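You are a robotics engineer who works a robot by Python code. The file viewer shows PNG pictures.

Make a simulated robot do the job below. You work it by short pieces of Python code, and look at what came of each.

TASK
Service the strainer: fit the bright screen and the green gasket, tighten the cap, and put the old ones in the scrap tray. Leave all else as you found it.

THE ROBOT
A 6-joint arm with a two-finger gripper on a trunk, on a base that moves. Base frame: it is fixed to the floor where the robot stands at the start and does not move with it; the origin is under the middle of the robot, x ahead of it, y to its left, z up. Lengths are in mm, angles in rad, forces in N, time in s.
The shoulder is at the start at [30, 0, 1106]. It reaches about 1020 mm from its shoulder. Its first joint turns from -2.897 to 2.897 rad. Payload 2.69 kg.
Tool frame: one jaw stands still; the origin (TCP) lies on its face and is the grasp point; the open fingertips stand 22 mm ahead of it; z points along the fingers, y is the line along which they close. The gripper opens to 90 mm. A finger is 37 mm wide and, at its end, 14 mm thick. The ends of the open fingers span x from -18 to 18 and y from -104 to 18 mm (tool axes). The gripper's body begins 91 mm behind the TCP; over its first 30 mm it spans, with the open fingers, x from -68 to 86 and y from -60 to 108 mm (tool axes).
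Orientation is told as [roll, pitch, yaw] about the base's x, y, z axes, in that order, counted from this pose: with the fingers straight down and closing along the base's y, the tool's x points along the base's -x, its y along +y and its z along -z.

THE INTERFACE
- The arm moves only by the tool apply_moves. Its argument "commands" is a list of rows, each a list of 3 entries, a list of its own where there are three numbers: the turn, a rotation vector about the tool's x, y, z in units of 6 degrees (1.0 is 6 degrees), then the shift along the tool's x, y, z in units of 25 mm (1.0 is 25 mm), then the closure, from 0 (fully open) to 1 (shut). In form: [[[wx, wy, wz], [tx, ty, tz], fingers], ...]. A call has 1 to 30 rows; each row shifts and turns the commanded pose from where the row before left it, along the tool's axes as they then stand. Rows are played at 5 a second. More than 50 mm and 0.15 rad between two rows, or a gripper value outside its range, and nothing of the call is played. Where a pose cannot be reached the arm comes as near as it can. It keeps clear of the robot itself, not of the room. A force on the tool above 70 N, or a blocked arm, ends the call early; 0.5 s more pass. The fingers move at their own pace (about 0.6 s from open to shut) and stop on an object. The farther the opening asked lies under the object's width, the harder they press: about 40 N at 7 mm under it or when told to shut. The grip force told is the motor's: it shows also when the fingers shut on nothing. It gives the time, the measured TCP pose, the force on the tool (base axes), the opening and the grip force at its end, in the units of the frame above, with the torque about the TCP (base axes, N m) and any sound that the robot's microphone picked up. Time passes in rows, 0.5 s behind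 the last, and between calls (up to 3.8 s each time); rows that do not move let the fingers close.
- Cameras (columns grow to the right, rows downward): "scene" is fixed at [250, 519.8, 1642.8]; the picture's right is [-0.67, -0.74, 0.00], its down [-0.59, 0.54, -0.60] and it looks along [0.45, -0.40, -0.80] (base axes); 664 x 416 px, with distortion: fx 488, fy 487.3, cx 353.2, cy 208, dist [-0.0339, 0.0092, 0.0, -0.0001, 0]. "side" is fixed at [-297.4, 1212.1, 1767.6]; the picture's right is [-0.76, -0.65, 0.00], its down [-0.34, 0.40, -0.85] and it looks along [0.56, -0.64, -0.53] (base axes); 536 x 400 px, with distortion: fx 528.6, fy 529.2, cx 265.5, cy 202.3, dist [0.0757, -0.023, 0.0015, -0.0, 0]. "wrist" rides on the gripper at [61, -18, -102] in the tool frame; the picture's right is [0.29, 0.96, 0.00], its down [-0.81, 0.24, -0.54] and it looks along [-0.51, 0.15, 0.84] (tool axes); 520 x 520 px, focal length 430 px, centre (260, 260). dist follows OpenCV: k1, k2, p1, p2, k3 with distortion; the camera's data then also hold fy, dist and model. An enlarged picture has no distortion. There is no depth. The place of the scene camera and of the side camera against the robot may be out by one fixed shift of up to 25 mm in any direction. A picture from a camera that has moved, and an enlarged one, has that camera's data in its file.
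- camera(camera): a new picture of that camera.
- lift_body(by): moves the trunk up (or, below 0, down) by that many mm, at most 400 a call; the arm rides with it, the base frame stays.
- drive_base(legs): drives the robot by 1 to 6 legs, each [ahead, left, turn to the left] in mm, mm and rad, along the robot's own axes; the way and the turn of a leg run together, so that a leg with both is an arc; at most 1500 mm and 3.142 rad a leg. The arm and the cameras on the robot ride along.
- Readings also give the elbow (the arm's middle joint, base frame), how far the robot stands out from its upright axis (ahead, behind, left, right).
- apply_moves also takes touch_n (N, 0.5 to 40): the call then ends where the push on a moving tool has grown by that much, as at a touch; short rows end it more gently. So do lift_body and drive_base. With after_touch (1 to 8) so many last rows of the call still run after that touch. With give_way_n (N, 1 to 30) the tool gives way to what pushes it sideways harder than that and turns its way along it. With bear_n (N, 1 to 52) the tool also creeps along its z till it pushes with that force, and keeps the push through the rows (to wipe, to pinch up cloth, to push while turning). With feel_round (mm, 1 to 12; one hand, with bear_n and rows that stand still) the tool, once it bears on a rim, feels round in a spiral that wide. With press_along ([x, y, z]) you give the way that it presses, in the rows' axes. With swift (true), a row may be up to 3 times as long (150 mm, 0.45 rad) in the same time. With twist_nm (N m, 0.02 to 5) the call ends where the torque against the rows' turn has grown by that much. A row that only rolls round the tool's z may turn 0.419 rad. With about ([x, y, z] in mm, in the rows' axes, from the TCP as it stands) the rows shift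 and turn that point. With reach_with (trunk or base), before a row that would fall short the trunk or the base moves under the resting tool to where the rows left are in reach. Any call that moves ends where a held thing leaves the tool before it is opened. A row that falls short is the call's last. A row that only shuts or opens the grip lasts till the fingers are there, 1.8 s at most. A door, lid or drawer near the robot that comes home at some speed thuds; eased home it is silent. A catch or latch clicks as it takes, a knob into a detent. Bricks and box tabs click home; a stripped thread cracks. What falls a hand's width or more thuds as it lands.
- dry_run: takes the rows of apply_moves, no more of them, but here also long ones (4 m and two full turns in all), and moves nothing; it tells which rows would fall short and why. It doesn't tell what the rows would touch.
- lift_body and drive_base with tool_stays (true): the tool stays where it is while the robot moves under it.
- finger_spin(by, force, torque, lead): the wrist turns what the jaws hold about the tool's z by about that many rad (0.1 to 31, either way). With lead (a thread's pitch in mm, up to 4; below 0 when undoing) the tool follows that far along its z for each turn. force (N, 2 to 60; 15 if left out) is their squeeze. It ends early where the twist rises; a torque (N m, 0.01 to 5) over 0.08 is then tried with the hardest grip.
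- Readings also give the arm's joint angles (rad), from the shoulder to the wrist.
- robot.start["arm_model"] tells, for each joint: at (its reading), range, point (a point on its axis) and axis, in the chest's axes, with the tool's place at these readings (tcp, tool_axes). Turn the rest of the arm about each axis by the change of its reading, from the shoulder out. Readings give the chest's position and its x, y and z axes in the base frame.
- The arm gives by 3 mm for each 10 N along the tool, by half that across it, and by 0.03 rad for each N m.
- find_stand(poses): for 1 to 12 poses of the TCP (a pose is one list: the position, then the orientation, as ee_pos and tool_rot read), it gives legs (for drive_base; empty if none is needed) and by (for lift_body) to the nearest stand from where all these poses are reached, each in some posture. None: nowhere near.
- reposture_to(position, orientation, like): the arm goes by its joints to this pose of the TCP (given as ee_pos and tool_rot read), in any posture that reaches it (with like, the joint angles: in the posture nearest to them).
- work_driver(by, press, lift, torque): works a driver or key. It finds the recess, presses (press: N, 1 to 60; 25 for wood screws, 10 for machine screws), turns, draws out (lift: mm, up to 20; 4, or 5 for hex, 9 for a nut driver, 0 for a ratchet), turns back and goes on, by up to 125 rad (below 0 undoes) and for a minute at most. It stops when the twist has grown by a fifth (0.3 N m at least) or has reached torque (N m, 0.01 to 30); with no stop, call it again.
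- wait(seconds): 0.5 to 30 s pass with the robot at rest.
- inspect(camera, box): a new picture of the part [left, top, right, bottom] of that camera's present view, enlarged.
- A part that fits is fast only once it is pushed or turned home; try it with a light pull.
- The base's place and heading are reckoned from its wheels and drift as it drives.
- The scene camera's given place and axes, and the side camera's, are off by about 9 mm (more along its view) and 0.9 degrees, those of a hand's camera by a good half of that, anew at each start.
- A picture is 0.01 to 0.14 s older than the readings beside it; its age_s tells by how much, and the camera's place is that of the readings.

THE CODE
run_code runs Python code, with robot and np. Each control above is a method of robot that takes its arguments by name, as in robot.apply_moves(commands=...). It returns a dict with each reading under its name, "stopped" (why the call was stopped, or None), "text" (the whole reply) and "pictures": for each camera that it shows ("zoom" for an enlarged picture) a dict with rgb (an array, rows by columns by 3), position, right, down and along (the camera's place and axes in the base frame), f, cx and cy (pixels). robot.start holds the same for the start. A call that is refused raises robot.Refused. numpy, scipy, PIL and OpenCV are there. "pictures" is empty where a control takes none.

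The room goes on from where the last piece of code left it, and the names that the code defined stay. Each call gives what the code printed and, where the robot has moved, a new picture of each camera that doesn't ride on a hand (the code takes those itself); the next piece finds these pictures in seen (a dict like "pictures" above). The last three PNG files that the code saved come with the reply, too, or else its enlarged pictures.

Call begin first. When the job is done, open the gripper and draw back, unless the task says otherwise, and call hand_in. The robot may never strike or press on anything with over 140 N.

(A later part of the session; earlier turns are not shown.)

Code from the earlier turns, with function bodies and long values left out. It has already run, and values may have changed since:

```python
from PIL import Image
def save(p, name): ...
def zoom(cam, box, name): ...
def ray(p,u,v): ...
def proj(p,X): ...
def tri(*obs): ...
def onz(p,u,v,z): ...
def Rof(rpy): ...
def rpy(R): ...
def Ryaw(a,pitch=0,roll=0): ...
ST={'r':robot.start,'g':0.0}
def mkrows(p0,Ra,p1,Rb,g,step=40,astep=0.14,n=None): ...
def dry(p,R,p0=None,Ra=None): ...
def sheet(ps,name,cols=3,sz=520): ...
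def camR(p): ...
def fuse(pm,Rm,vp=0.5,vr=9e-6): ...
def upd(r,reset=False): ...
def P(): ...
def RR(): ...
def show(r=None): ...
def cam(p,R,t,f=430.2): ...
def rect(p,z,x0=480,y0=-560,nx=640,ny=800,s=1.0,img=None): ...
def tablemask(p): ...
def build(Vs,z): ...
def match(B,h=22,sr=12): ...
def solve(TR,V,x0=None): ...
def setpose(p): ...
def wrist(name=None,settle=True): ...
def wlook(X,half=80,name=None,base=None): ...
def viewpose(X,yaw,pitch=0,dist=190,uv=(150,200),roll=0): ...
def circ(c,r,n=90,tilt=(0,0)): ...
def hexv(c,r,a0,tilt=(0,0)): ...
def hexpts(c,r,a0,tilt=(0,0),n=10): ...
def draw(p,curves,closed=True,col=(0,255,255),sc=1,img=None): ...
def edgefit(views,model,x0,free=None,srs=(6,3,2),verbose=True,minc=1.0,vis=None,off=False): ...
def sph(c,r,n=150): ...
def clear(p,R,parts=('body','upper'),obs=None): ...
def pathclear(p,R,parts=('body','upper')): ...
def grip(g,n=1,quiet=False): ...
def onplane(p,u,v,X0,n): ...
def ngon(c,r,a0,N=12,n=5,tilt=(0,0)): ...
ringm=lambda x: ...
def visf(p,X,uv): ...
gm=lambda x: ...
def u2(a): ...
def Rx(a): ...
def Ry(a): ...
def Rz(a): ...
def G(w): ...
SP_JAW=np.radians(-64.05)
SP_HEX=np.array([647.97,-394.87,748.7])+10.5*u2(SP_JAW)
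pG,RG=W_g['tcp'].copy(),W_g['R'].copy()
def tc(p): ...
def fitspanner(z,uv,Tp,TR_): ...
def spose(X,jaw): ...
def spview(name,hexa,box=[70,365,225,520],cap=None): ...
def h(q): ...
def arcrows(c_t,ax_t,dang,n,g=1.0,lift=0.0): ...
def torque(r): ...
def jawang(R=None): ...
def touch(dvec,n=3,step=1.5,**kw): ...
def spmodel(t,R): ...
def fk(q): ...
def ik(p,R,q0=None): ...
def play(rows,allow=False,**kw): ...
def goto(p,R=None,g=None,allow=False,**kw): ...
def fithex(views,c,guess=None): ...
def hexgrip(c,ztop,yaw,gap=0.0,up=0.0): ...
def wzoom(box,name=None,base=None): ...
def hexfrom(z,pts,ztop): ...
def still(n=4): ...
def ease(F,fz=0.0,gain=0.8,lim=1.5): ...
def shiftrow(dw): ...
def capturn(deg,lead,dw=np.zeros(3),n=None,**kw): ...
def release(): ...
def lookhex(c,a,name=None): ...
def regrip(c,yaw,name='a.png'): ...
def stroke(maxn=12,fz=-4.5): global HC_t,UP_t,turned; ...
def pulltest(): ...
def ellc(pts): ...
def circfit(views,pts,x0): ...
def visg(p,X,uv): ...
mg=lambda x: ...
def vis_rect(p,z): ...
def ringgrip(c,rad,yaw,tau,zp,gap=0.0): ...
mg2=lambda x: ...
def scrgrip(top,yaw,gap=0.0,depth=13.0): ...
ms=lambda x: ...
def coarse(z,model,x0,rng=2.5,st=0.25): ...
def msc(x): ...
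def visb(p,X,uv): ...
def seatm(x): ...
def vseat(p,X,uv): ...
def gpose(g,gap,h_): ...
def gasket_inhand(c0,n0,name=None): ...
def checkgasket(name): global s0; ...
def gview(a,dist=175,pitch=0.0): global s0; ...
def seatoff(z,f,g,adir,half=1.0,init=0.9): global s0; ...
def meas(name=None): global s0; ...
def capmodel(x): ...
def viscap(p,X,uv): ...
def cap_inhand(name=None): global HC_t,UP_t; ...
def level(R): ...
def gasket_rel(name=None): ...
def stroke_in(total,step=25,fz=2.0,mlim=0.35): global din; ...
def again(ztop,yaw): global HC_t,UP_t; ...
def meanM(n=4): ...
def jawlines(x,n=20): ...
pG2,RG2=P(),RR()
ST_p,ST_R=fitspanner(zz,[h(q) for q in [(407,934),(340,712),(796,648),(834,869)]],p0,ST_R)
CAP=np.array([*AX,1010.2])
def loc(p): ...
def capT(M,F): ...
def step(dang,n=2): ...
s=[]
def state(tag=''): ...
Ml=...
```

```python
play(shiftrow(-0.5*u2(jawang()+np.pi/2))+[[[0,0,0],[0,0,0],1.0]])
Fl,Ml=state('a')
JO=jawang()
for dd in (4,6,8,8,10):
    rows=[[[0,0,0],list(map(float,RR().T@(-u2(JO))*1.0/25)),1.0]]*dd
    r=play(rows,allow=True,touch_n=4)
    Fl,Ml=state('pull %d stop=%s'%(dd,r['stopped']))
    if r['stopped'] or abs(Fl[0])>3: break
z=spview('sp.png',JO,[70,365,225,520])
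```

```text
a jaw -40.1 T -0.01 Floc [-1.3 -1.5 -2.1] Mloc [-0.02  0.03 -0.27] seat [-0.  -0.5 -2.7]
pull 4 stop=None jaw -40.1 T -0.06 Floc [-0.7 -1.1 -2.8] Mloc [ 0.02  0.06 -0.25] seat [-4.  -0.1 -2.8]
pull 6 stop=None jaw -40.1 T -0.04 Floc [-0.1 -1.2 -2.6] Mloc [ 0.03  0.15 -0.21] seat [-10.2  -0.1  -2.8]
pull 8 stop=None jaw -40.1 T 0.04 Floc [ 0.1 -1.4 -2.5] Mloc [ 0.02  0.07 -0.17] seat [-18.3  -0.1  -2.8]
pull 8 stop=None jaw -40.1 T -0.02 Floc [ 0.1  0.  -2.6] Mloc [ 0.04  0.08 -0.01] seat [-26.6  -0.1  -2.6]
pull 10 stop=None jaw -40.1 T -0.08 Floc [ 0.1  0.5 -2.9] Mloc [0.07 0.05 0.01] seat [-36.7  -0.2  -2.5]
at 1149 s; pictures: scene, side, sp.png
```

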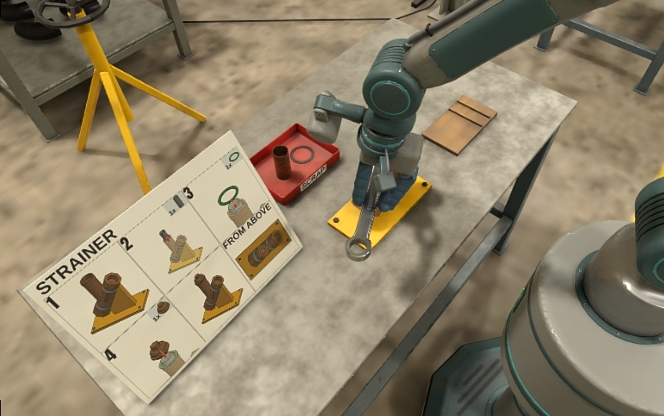

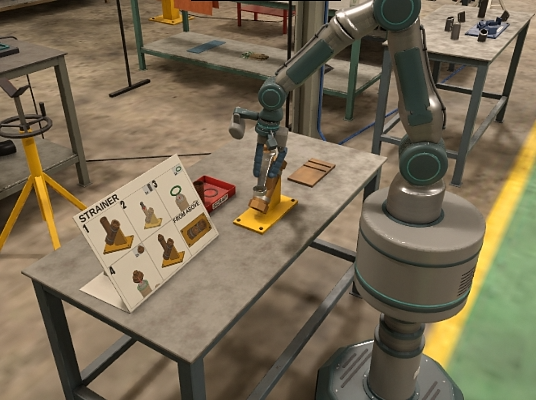

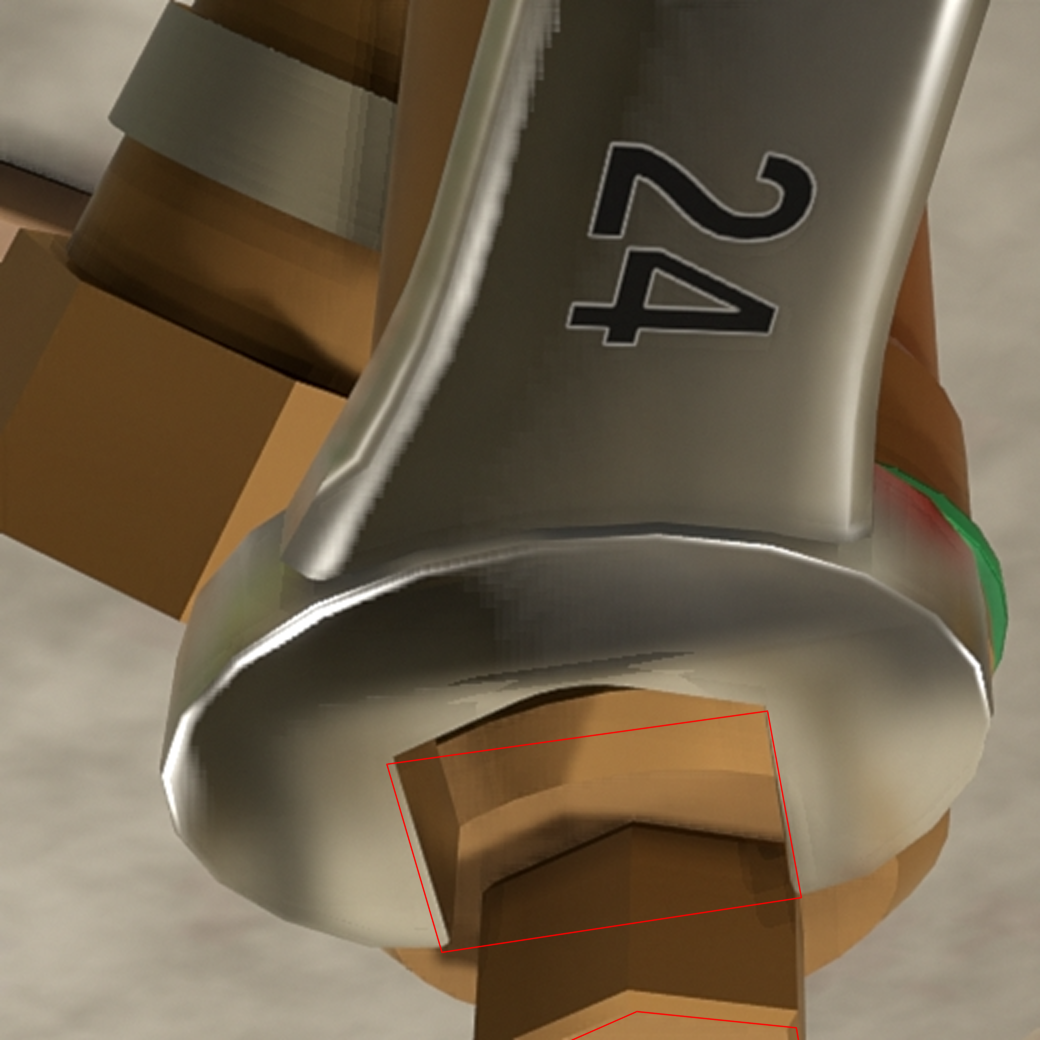

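```python
r=goto(P()+np.array([0,0,65]),touch_n=4,step=3)
pT,RT=spose(SP_HEX,SP_JAW)
print(SP_HEX,np.degrees(SP_JAW),pT,rpy(RT),pG,rpy(RG),pG2,rpy(RG2))
print(ST['r']['joints'] if 'joints' in ST['r'] else ST['r'].keys())
```

```text
t 1154.2 pos [600.1, 174.5, 1085.0] est [ 600.3  174.2 1084.6] rot [ 0.155 -0.013 -0.972] F [0.9, -0.3, -2.8] M [0.08, 0.07, 0.01] open 23.5 ff 38.2 stop None
[ 652.565 -404.311  748.7  ] -64.05 [ 632.326 -261.667  760.323] [ 0.154 -0.014 -1.392] [ 636.506 -261.309  761.904] [ 0.139 -0.007 -1.379] [ 628.057 -354.597  761.445] [ 0.142 -0.003 -1.383]
dict_keys(['stopped', 'text', 'time', 'ee_pos', 'tool_rot', 'ft_force', 'moment', 'opening', 'finger_force', 'joint angles', 'elbow', "joints allow a turn about the tool's z of", 'trunk travel left (down, up)', 'robot x, y, heading', 'stands out', 'chest position', 'chest axes', 'pictures'])
at 1154 s; pictures: scene, side
```

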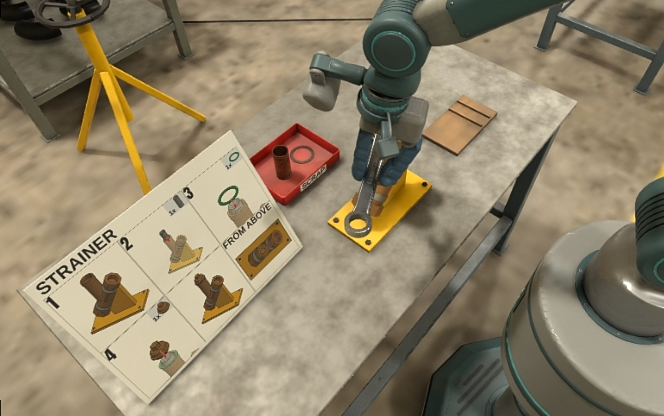

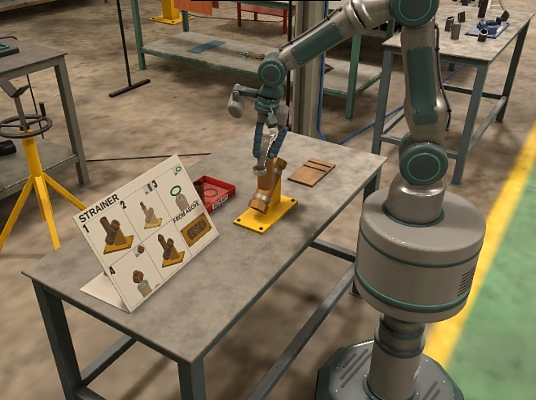

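```python
p1=np.r_[pT[:2],1085.0]
print(dry(p1,RT))
r=goto(p1,RT,step=12)
print(dry(pT+np.array([0,0,45]),RT))
r=goto(pT+np.array([0,0,45]),RT,step=12)
w=wrist('w.png')
```

```text
every row is in reach
t 1163.4 pos [634.0, -260.1, 1083.8] est [ 633.6 -260.2 1084.1] rot [ 0.153 -0.014 -1.386] F [-0.7, 0.4, -3.8] M [0.09, 0.02, 0.02] open 23.5 ff 38.8 stop None
every row is in reach
t 1168.5 pos [632.8, -262.2, 803.7] est [ 632.7 -262.1  804.1] rot [ 0.153 -0.012 -1.387] F [-0.3, 0.5, -3.1] M [0.06, 0.01, 0.02] open 23.5 ff 39.0 stop None
at 1169 s; pictures: scene, side, w.png
```

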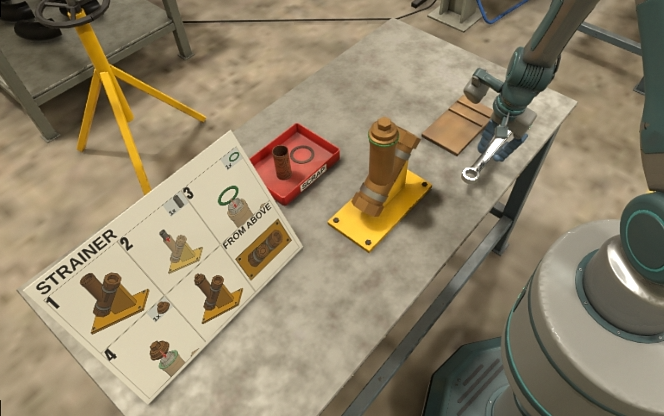

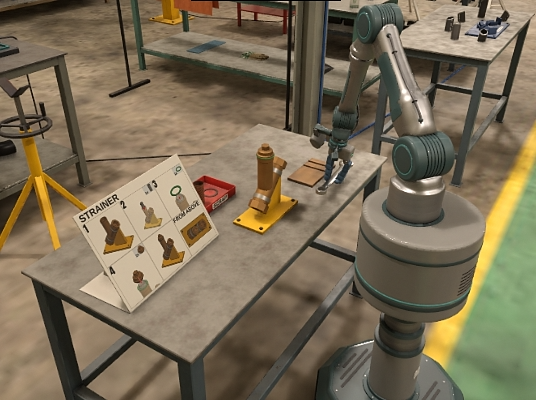

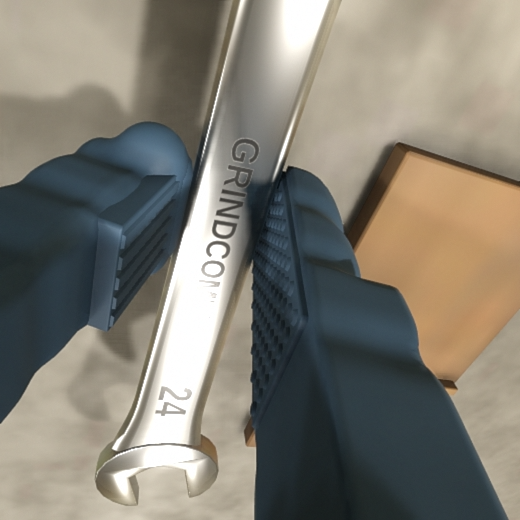

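```python
r=goto(pT+np.array([0,0,12]),RT,step=4,touch_n=4)
print(still())
r=touch([0,0,-15],n=3,step=0.8); print(r['stopped'],P())
M,F=meanM(3); print(M,F)
w=wrist('w.png')
```

```text
t 1171.4 pos [632.1, -262.9, 773.4] est [ 632.3 -262.   772.6] rot [ 0.154 -0.013 -1.393] F [-0.8, -0.3, -2.8] M [0.11, -0.04, -0.01] open 23.5 ff 38.2 stop None
[-0.32 -0.25 -2.47]
t 1176.0 pos [632.8, -260.8, 762.2] est [ 632.8 -260.8  762.2] rot [ 0.155 -0.01  -1.401] F [1.3, -0.1, -3.8] M [0.09, 0.01, -0.01] open 23.5 ff 38.3 stop stopped in row 17: the force on the tool changed by as much as was asked; the commanded pose now lies on the row's line, as far along as the tool got
stopped in row 17: the force on the tool changed by as much as was asked; the commanded pose now lies on the row's line, as far along as the tool got [ 632.798 -260.805  762.177]
[ 0.083 -0.013  0.007] [-0.233 -0.267 -2.233]
at 1178 s; pictures: scene, side, w.png
```

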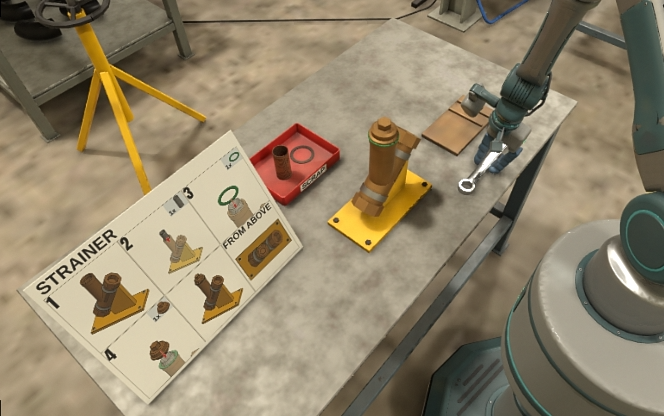

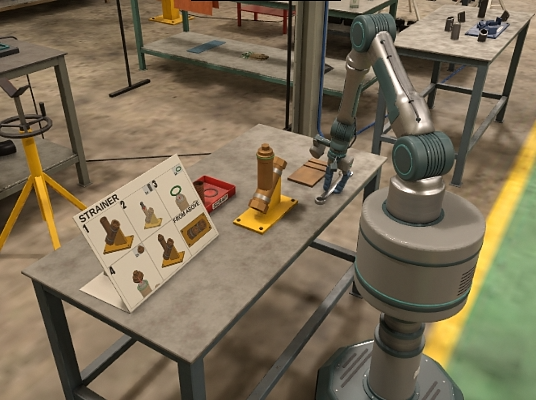

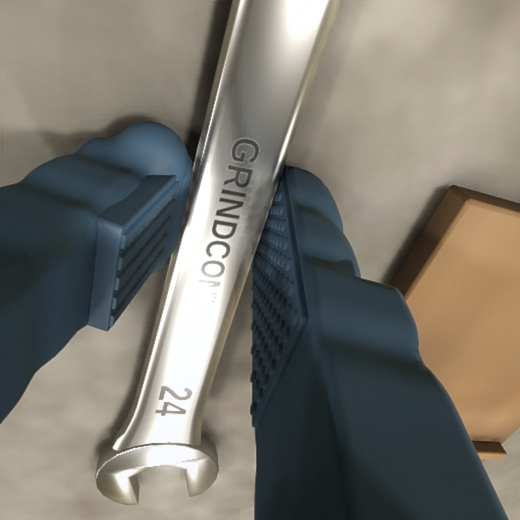

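```python
for i in range(4):
    play(shiftrow(np.array([0,0,-0.6])))
    M,F=meanM(2); print(np.round(P(),1),M,F)
    if F[2]>-0.8: break
print(G(30),G(32))
```

```text
[ 632.7 -261.3  761.4] [ 0.175  0.03  -0.035] [ 0.15 -0.35 -1.55]
[ 632.7 -261.3  760.8] [0.41  0.06  0.065] [-0.3   0.    4.65]
0.6666666666666667 0.6444444444444444
at 1182 s; pictures: scene, side
```

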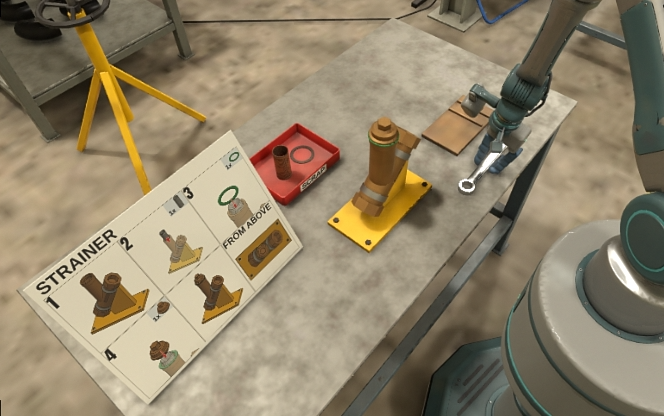

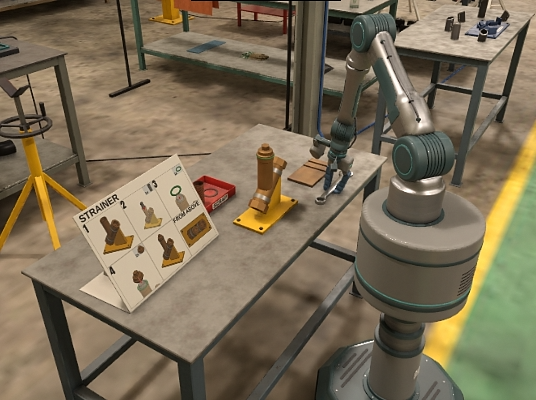

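```python
play(shiftrow(np.array([0,0,0.6])))
r=grip(G(31),4); show(r)
yy=RR()[:,1].copy(); yy[2]=0; yy/=np.linalg.norm(yy)
r=play(shiftrow(2.5*yy+np.array([0,0,1.0]))*1); show(r)
w=wrist('w0.png')
r=goto(P()+np.array([0,0,20])+1.5*yy,step=2,touch_n=4)
r=goto(P()+np.array([0,0,90]),step=8)
w=wrist('w.png')
print(still())
```

```text
t 1183.3 pos [634.3, -261.2, 762.2] est [ 633.  -261.3  761.6] rot [ 0.155 -0.009 -1.4  ] F [6.5, 1.2, 5.8] M [0.05, 0.1, -0.11] open 29.0 ff 0.1 stop None
t 1183.3 pos [634.3, -261.2, 762.2] est [ 633.  -261.3  761.6] rot [ 0.155 -0.009 -1.4  ] F [6.5, 1.2, 5.8] M [0.05, 0.1, -0.11] open 29.0 ff 0.1 stop None
t 1183.8 pos [635.2, -260.6, 762.3] est [ 635.4 -260.8  762.5] rot [ 0.155 -0.008 -1.4  ] F [1.5, -0.7, 5.3] M [0.02, 0.16, -0.02] open 30.8 ff 0.0 stop None
t 1186.8 pos [635.7, -261.4, 782.8] est [ 636.7 -260.8  782.6] rot [ 0.154 -0.008 -1.398] F [-0.7, 0.5, -0.1] M [-0.03, 0.02, 0.01] open 31.4 ff 0.1 stop None
t 1190.4 pos [635.9, -259.7, 871.3] est [ 636.5 -260.5  872.2] rot [ 0.154 -0.008 -1.398] F [0.4, 0.2, 0.5] M [0.02, 0.0, 0.0] open 31.4 ff 0.0 stop None
[ 0.06 -0.13  0.07]
at 1192 s; pictures: scene, side, w0.png, w.png
```

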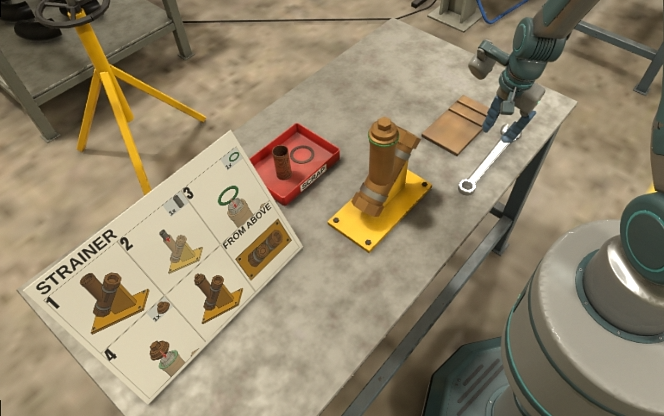

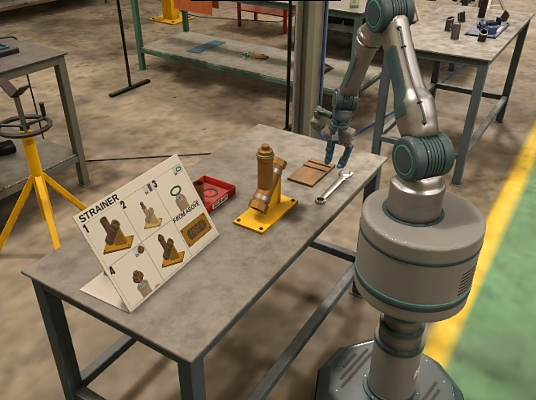

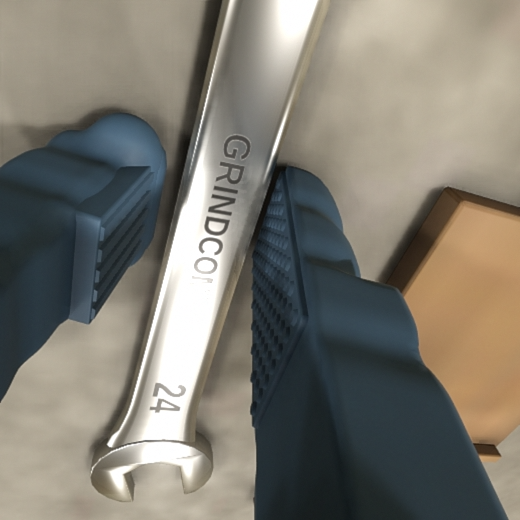

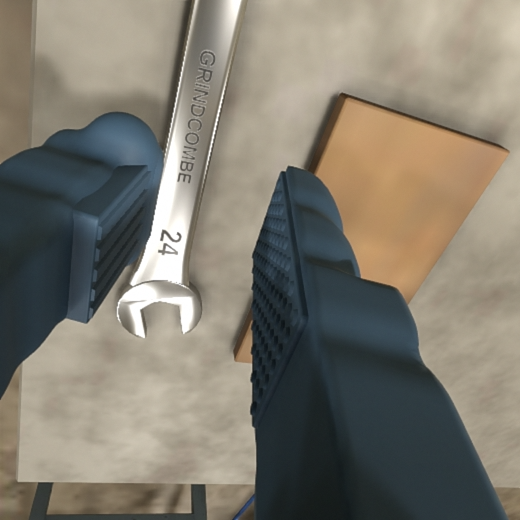

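```python
r=goto(np.array([590,-262,1090.]),step=15,g=0.0)
import cv2
S0=robot.start['pictures']
out=[]
for cam in ('scene','side'):
    a=S0[cam]['rgb']; b=robot.camera(camera=cam)['pictures'][cam]['rgb']
    d=np.abs(cv2.GaussianBlur(a,(3,3),0).astype(int)-cv2.GaussianBlur(b,(3,3),0).astype(int)).max(2)
    d3=np.repeat(np.clip(d*3,0,255).astype(np.uint8)[...,None],3,2)
    if cam=='scene': box=(200,60,600,280)
    else: box=(150,110,400,260)
    sc=2.4 if cam=='scene' else 3.6
    ims_=[cv2.resize(x[box[1]:box[3],box[0]:box[2]],None,fx=sc,fy=sc,interpolation=cv2.INTER_CUBIC) for x in (a,b,d3)]
    Image.fromarray(np.vstack(ims_)).save('cmp_%s.png'%cam)
```

```text
t 1195.2 pos [590.8, -260.8, 1090.9] est [ 590.5 -261.2 1090.6] rot [ 0.154 -0.011 -1.399] F [0.9, -0.2, 0.2] M [0.02, 0.01, 0.01] open 90.3 ff 0.1 stop None
at 1195 s; pictures: scene, side, cmp_scene.png, cmp_side.png
```

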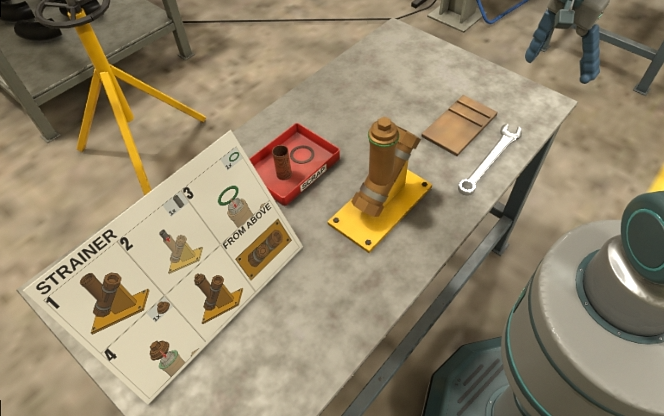

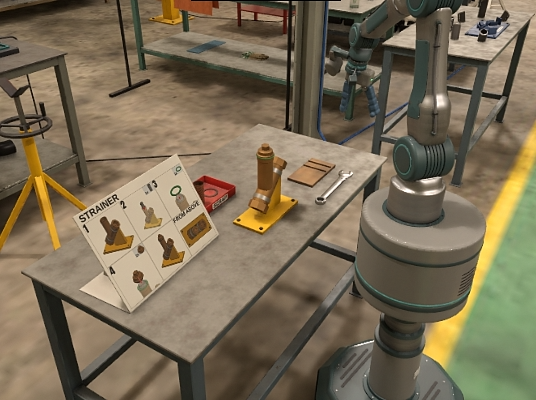

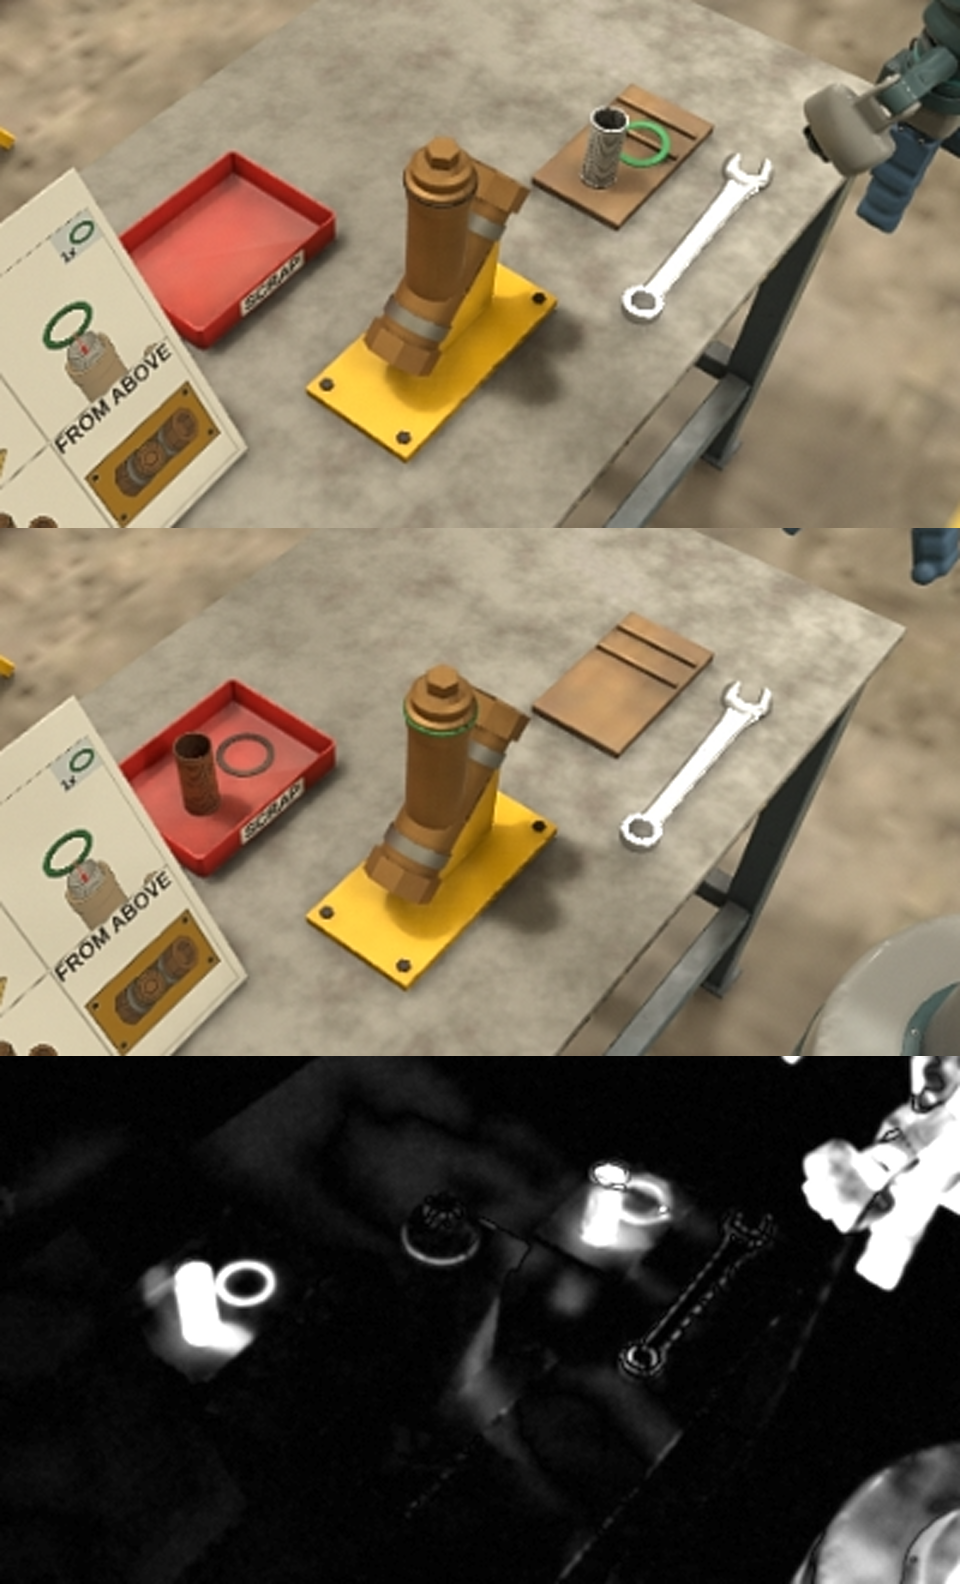

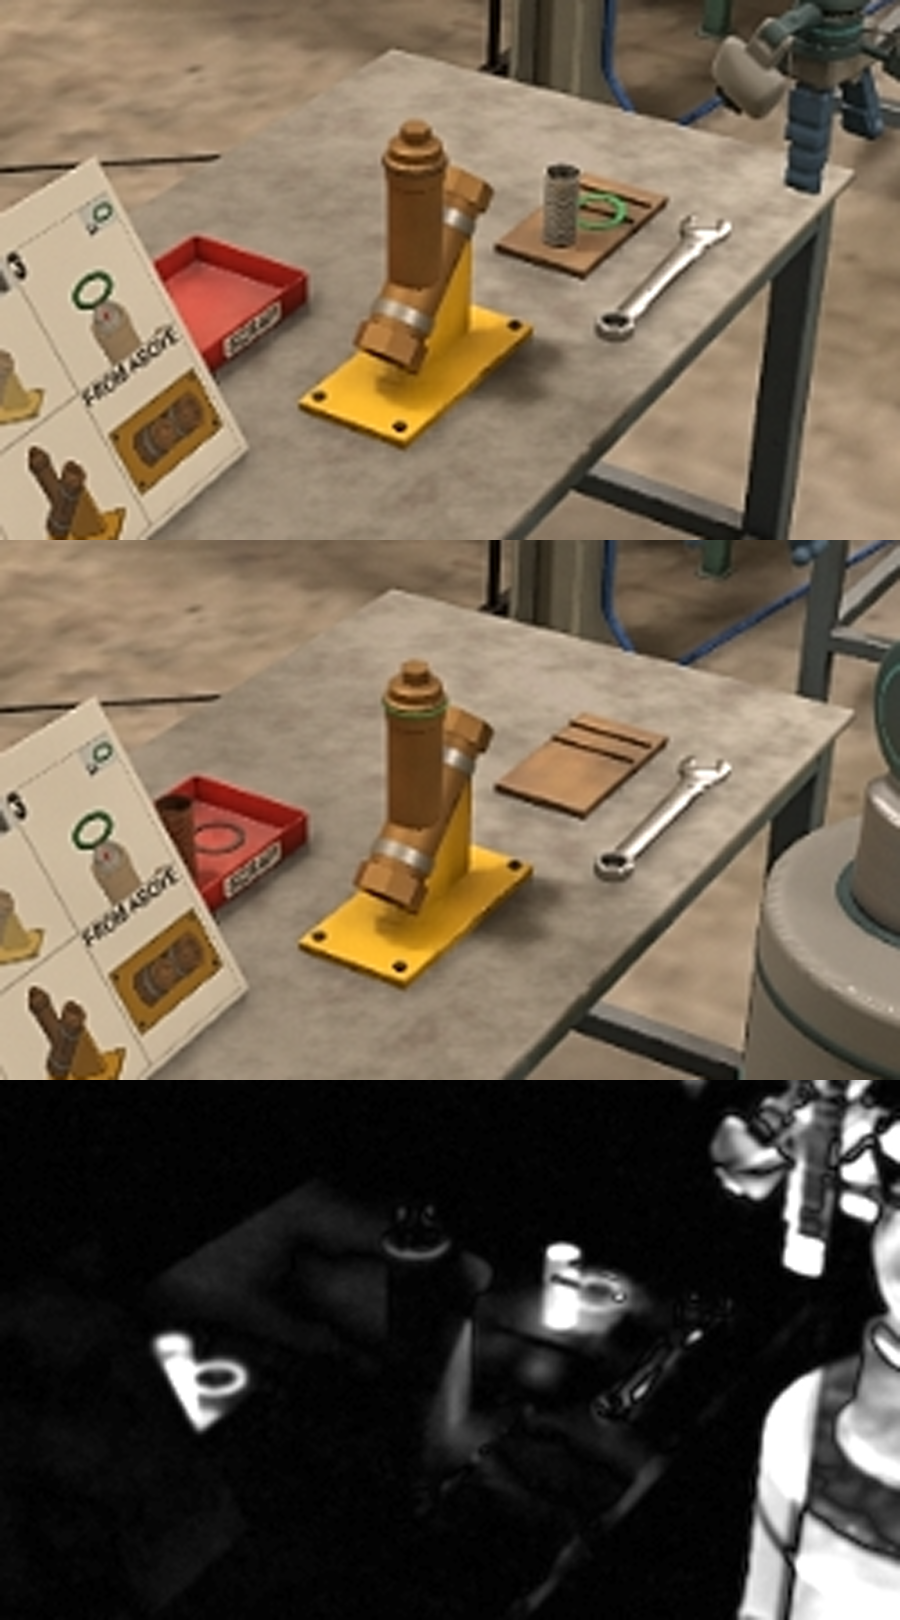

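```python
a=zoom('side',[245,135,285,170],'z1.png'); b=zoom('scene',[355,108,415,160],'z2.png'); c=zoom('scene',[240,110,350,210],'z3.png')
```

```text
at 1195 s; pictures: z1.png, z2.png, z3.png
```

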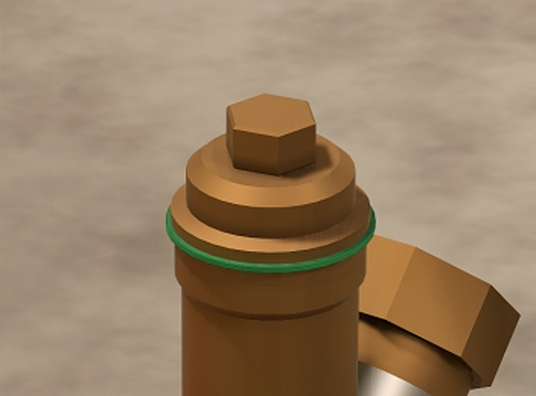

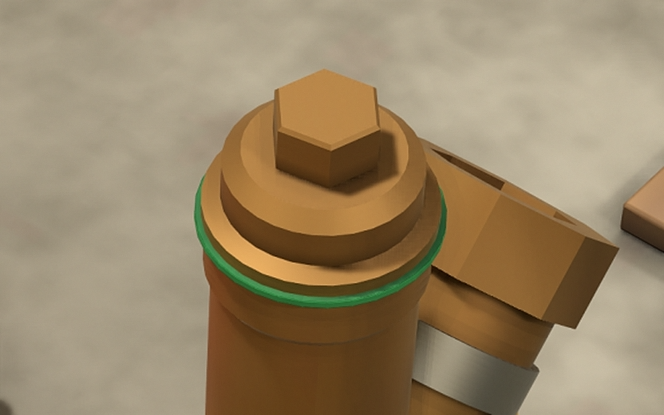

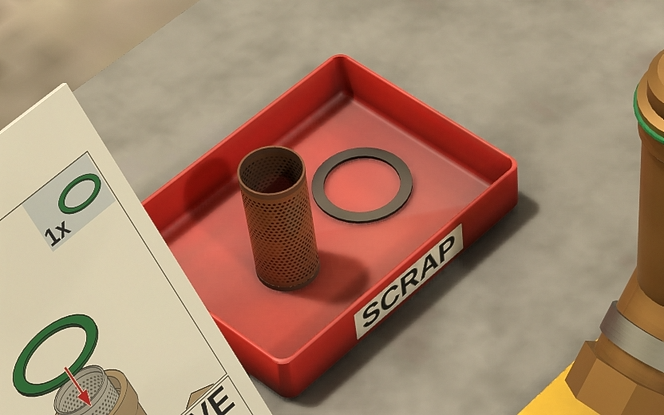

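```python
robot.wait(seconds=10)
b2_=zoom('scene',[355,108,415,160],'z2.png')
pts=np.array([onz(b2_,u_,v_,1010.0) for u_,v_ in [(324,70),(376,88),(378,123),(329,146),(279,127),(276,90)]])
cc=pts.mean(0); an=np.degrees(np.arctan2(*(pts-cc)[:,1::-1].T))
print(cc,np.round(an,1),np.mean((an+70)%60-70))
print('diff',np.abs(cv2.GaussianBlur(b2_['rgb'],(5,5),0).astype(int)-cv2.GaussianBlur(b['rgb'],(5,5),0).astype(int)).max())
show(robot.wait(seconds=0.5))
```

```text
[ 714.249   21.82  1010.   ] [ -41.1 -103.1 -156.6  137.8   78.1   21.6] -40.55428194371963
diff 4
t 1205.7 pos [591.1, -260.8, 1091.1] est [ 590.5 -261.2 1090.6] rot [ 0.154 -0.011 -1.399] F [-0.1, -0.9, 0.1] M [0.03, 0.01, 0.0] open 90.3 ff 0.1 stop None
at 1206 s; pictures: scene, side, z2.png
```

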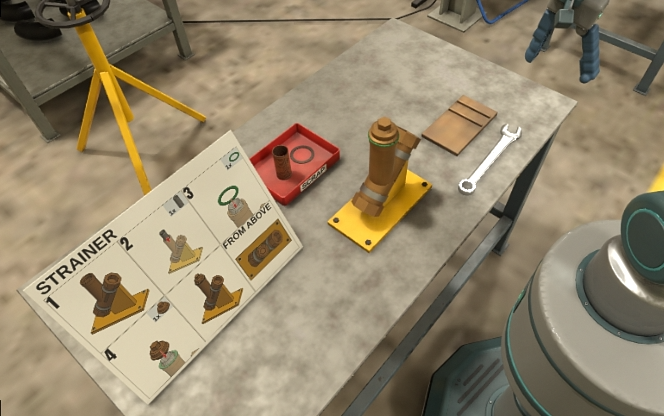

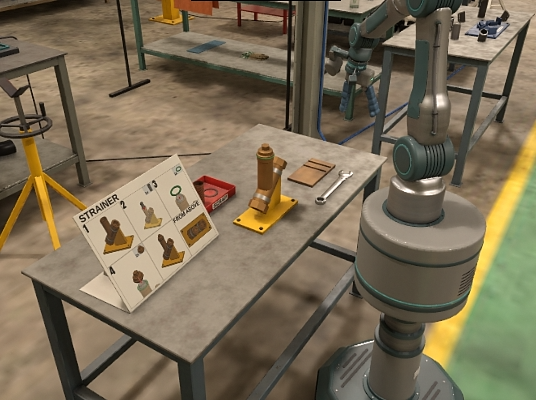

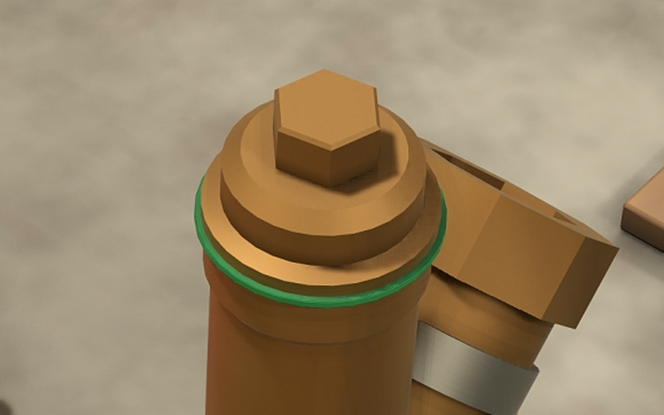

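Request:
hand_in()

```text
Handed in.
```

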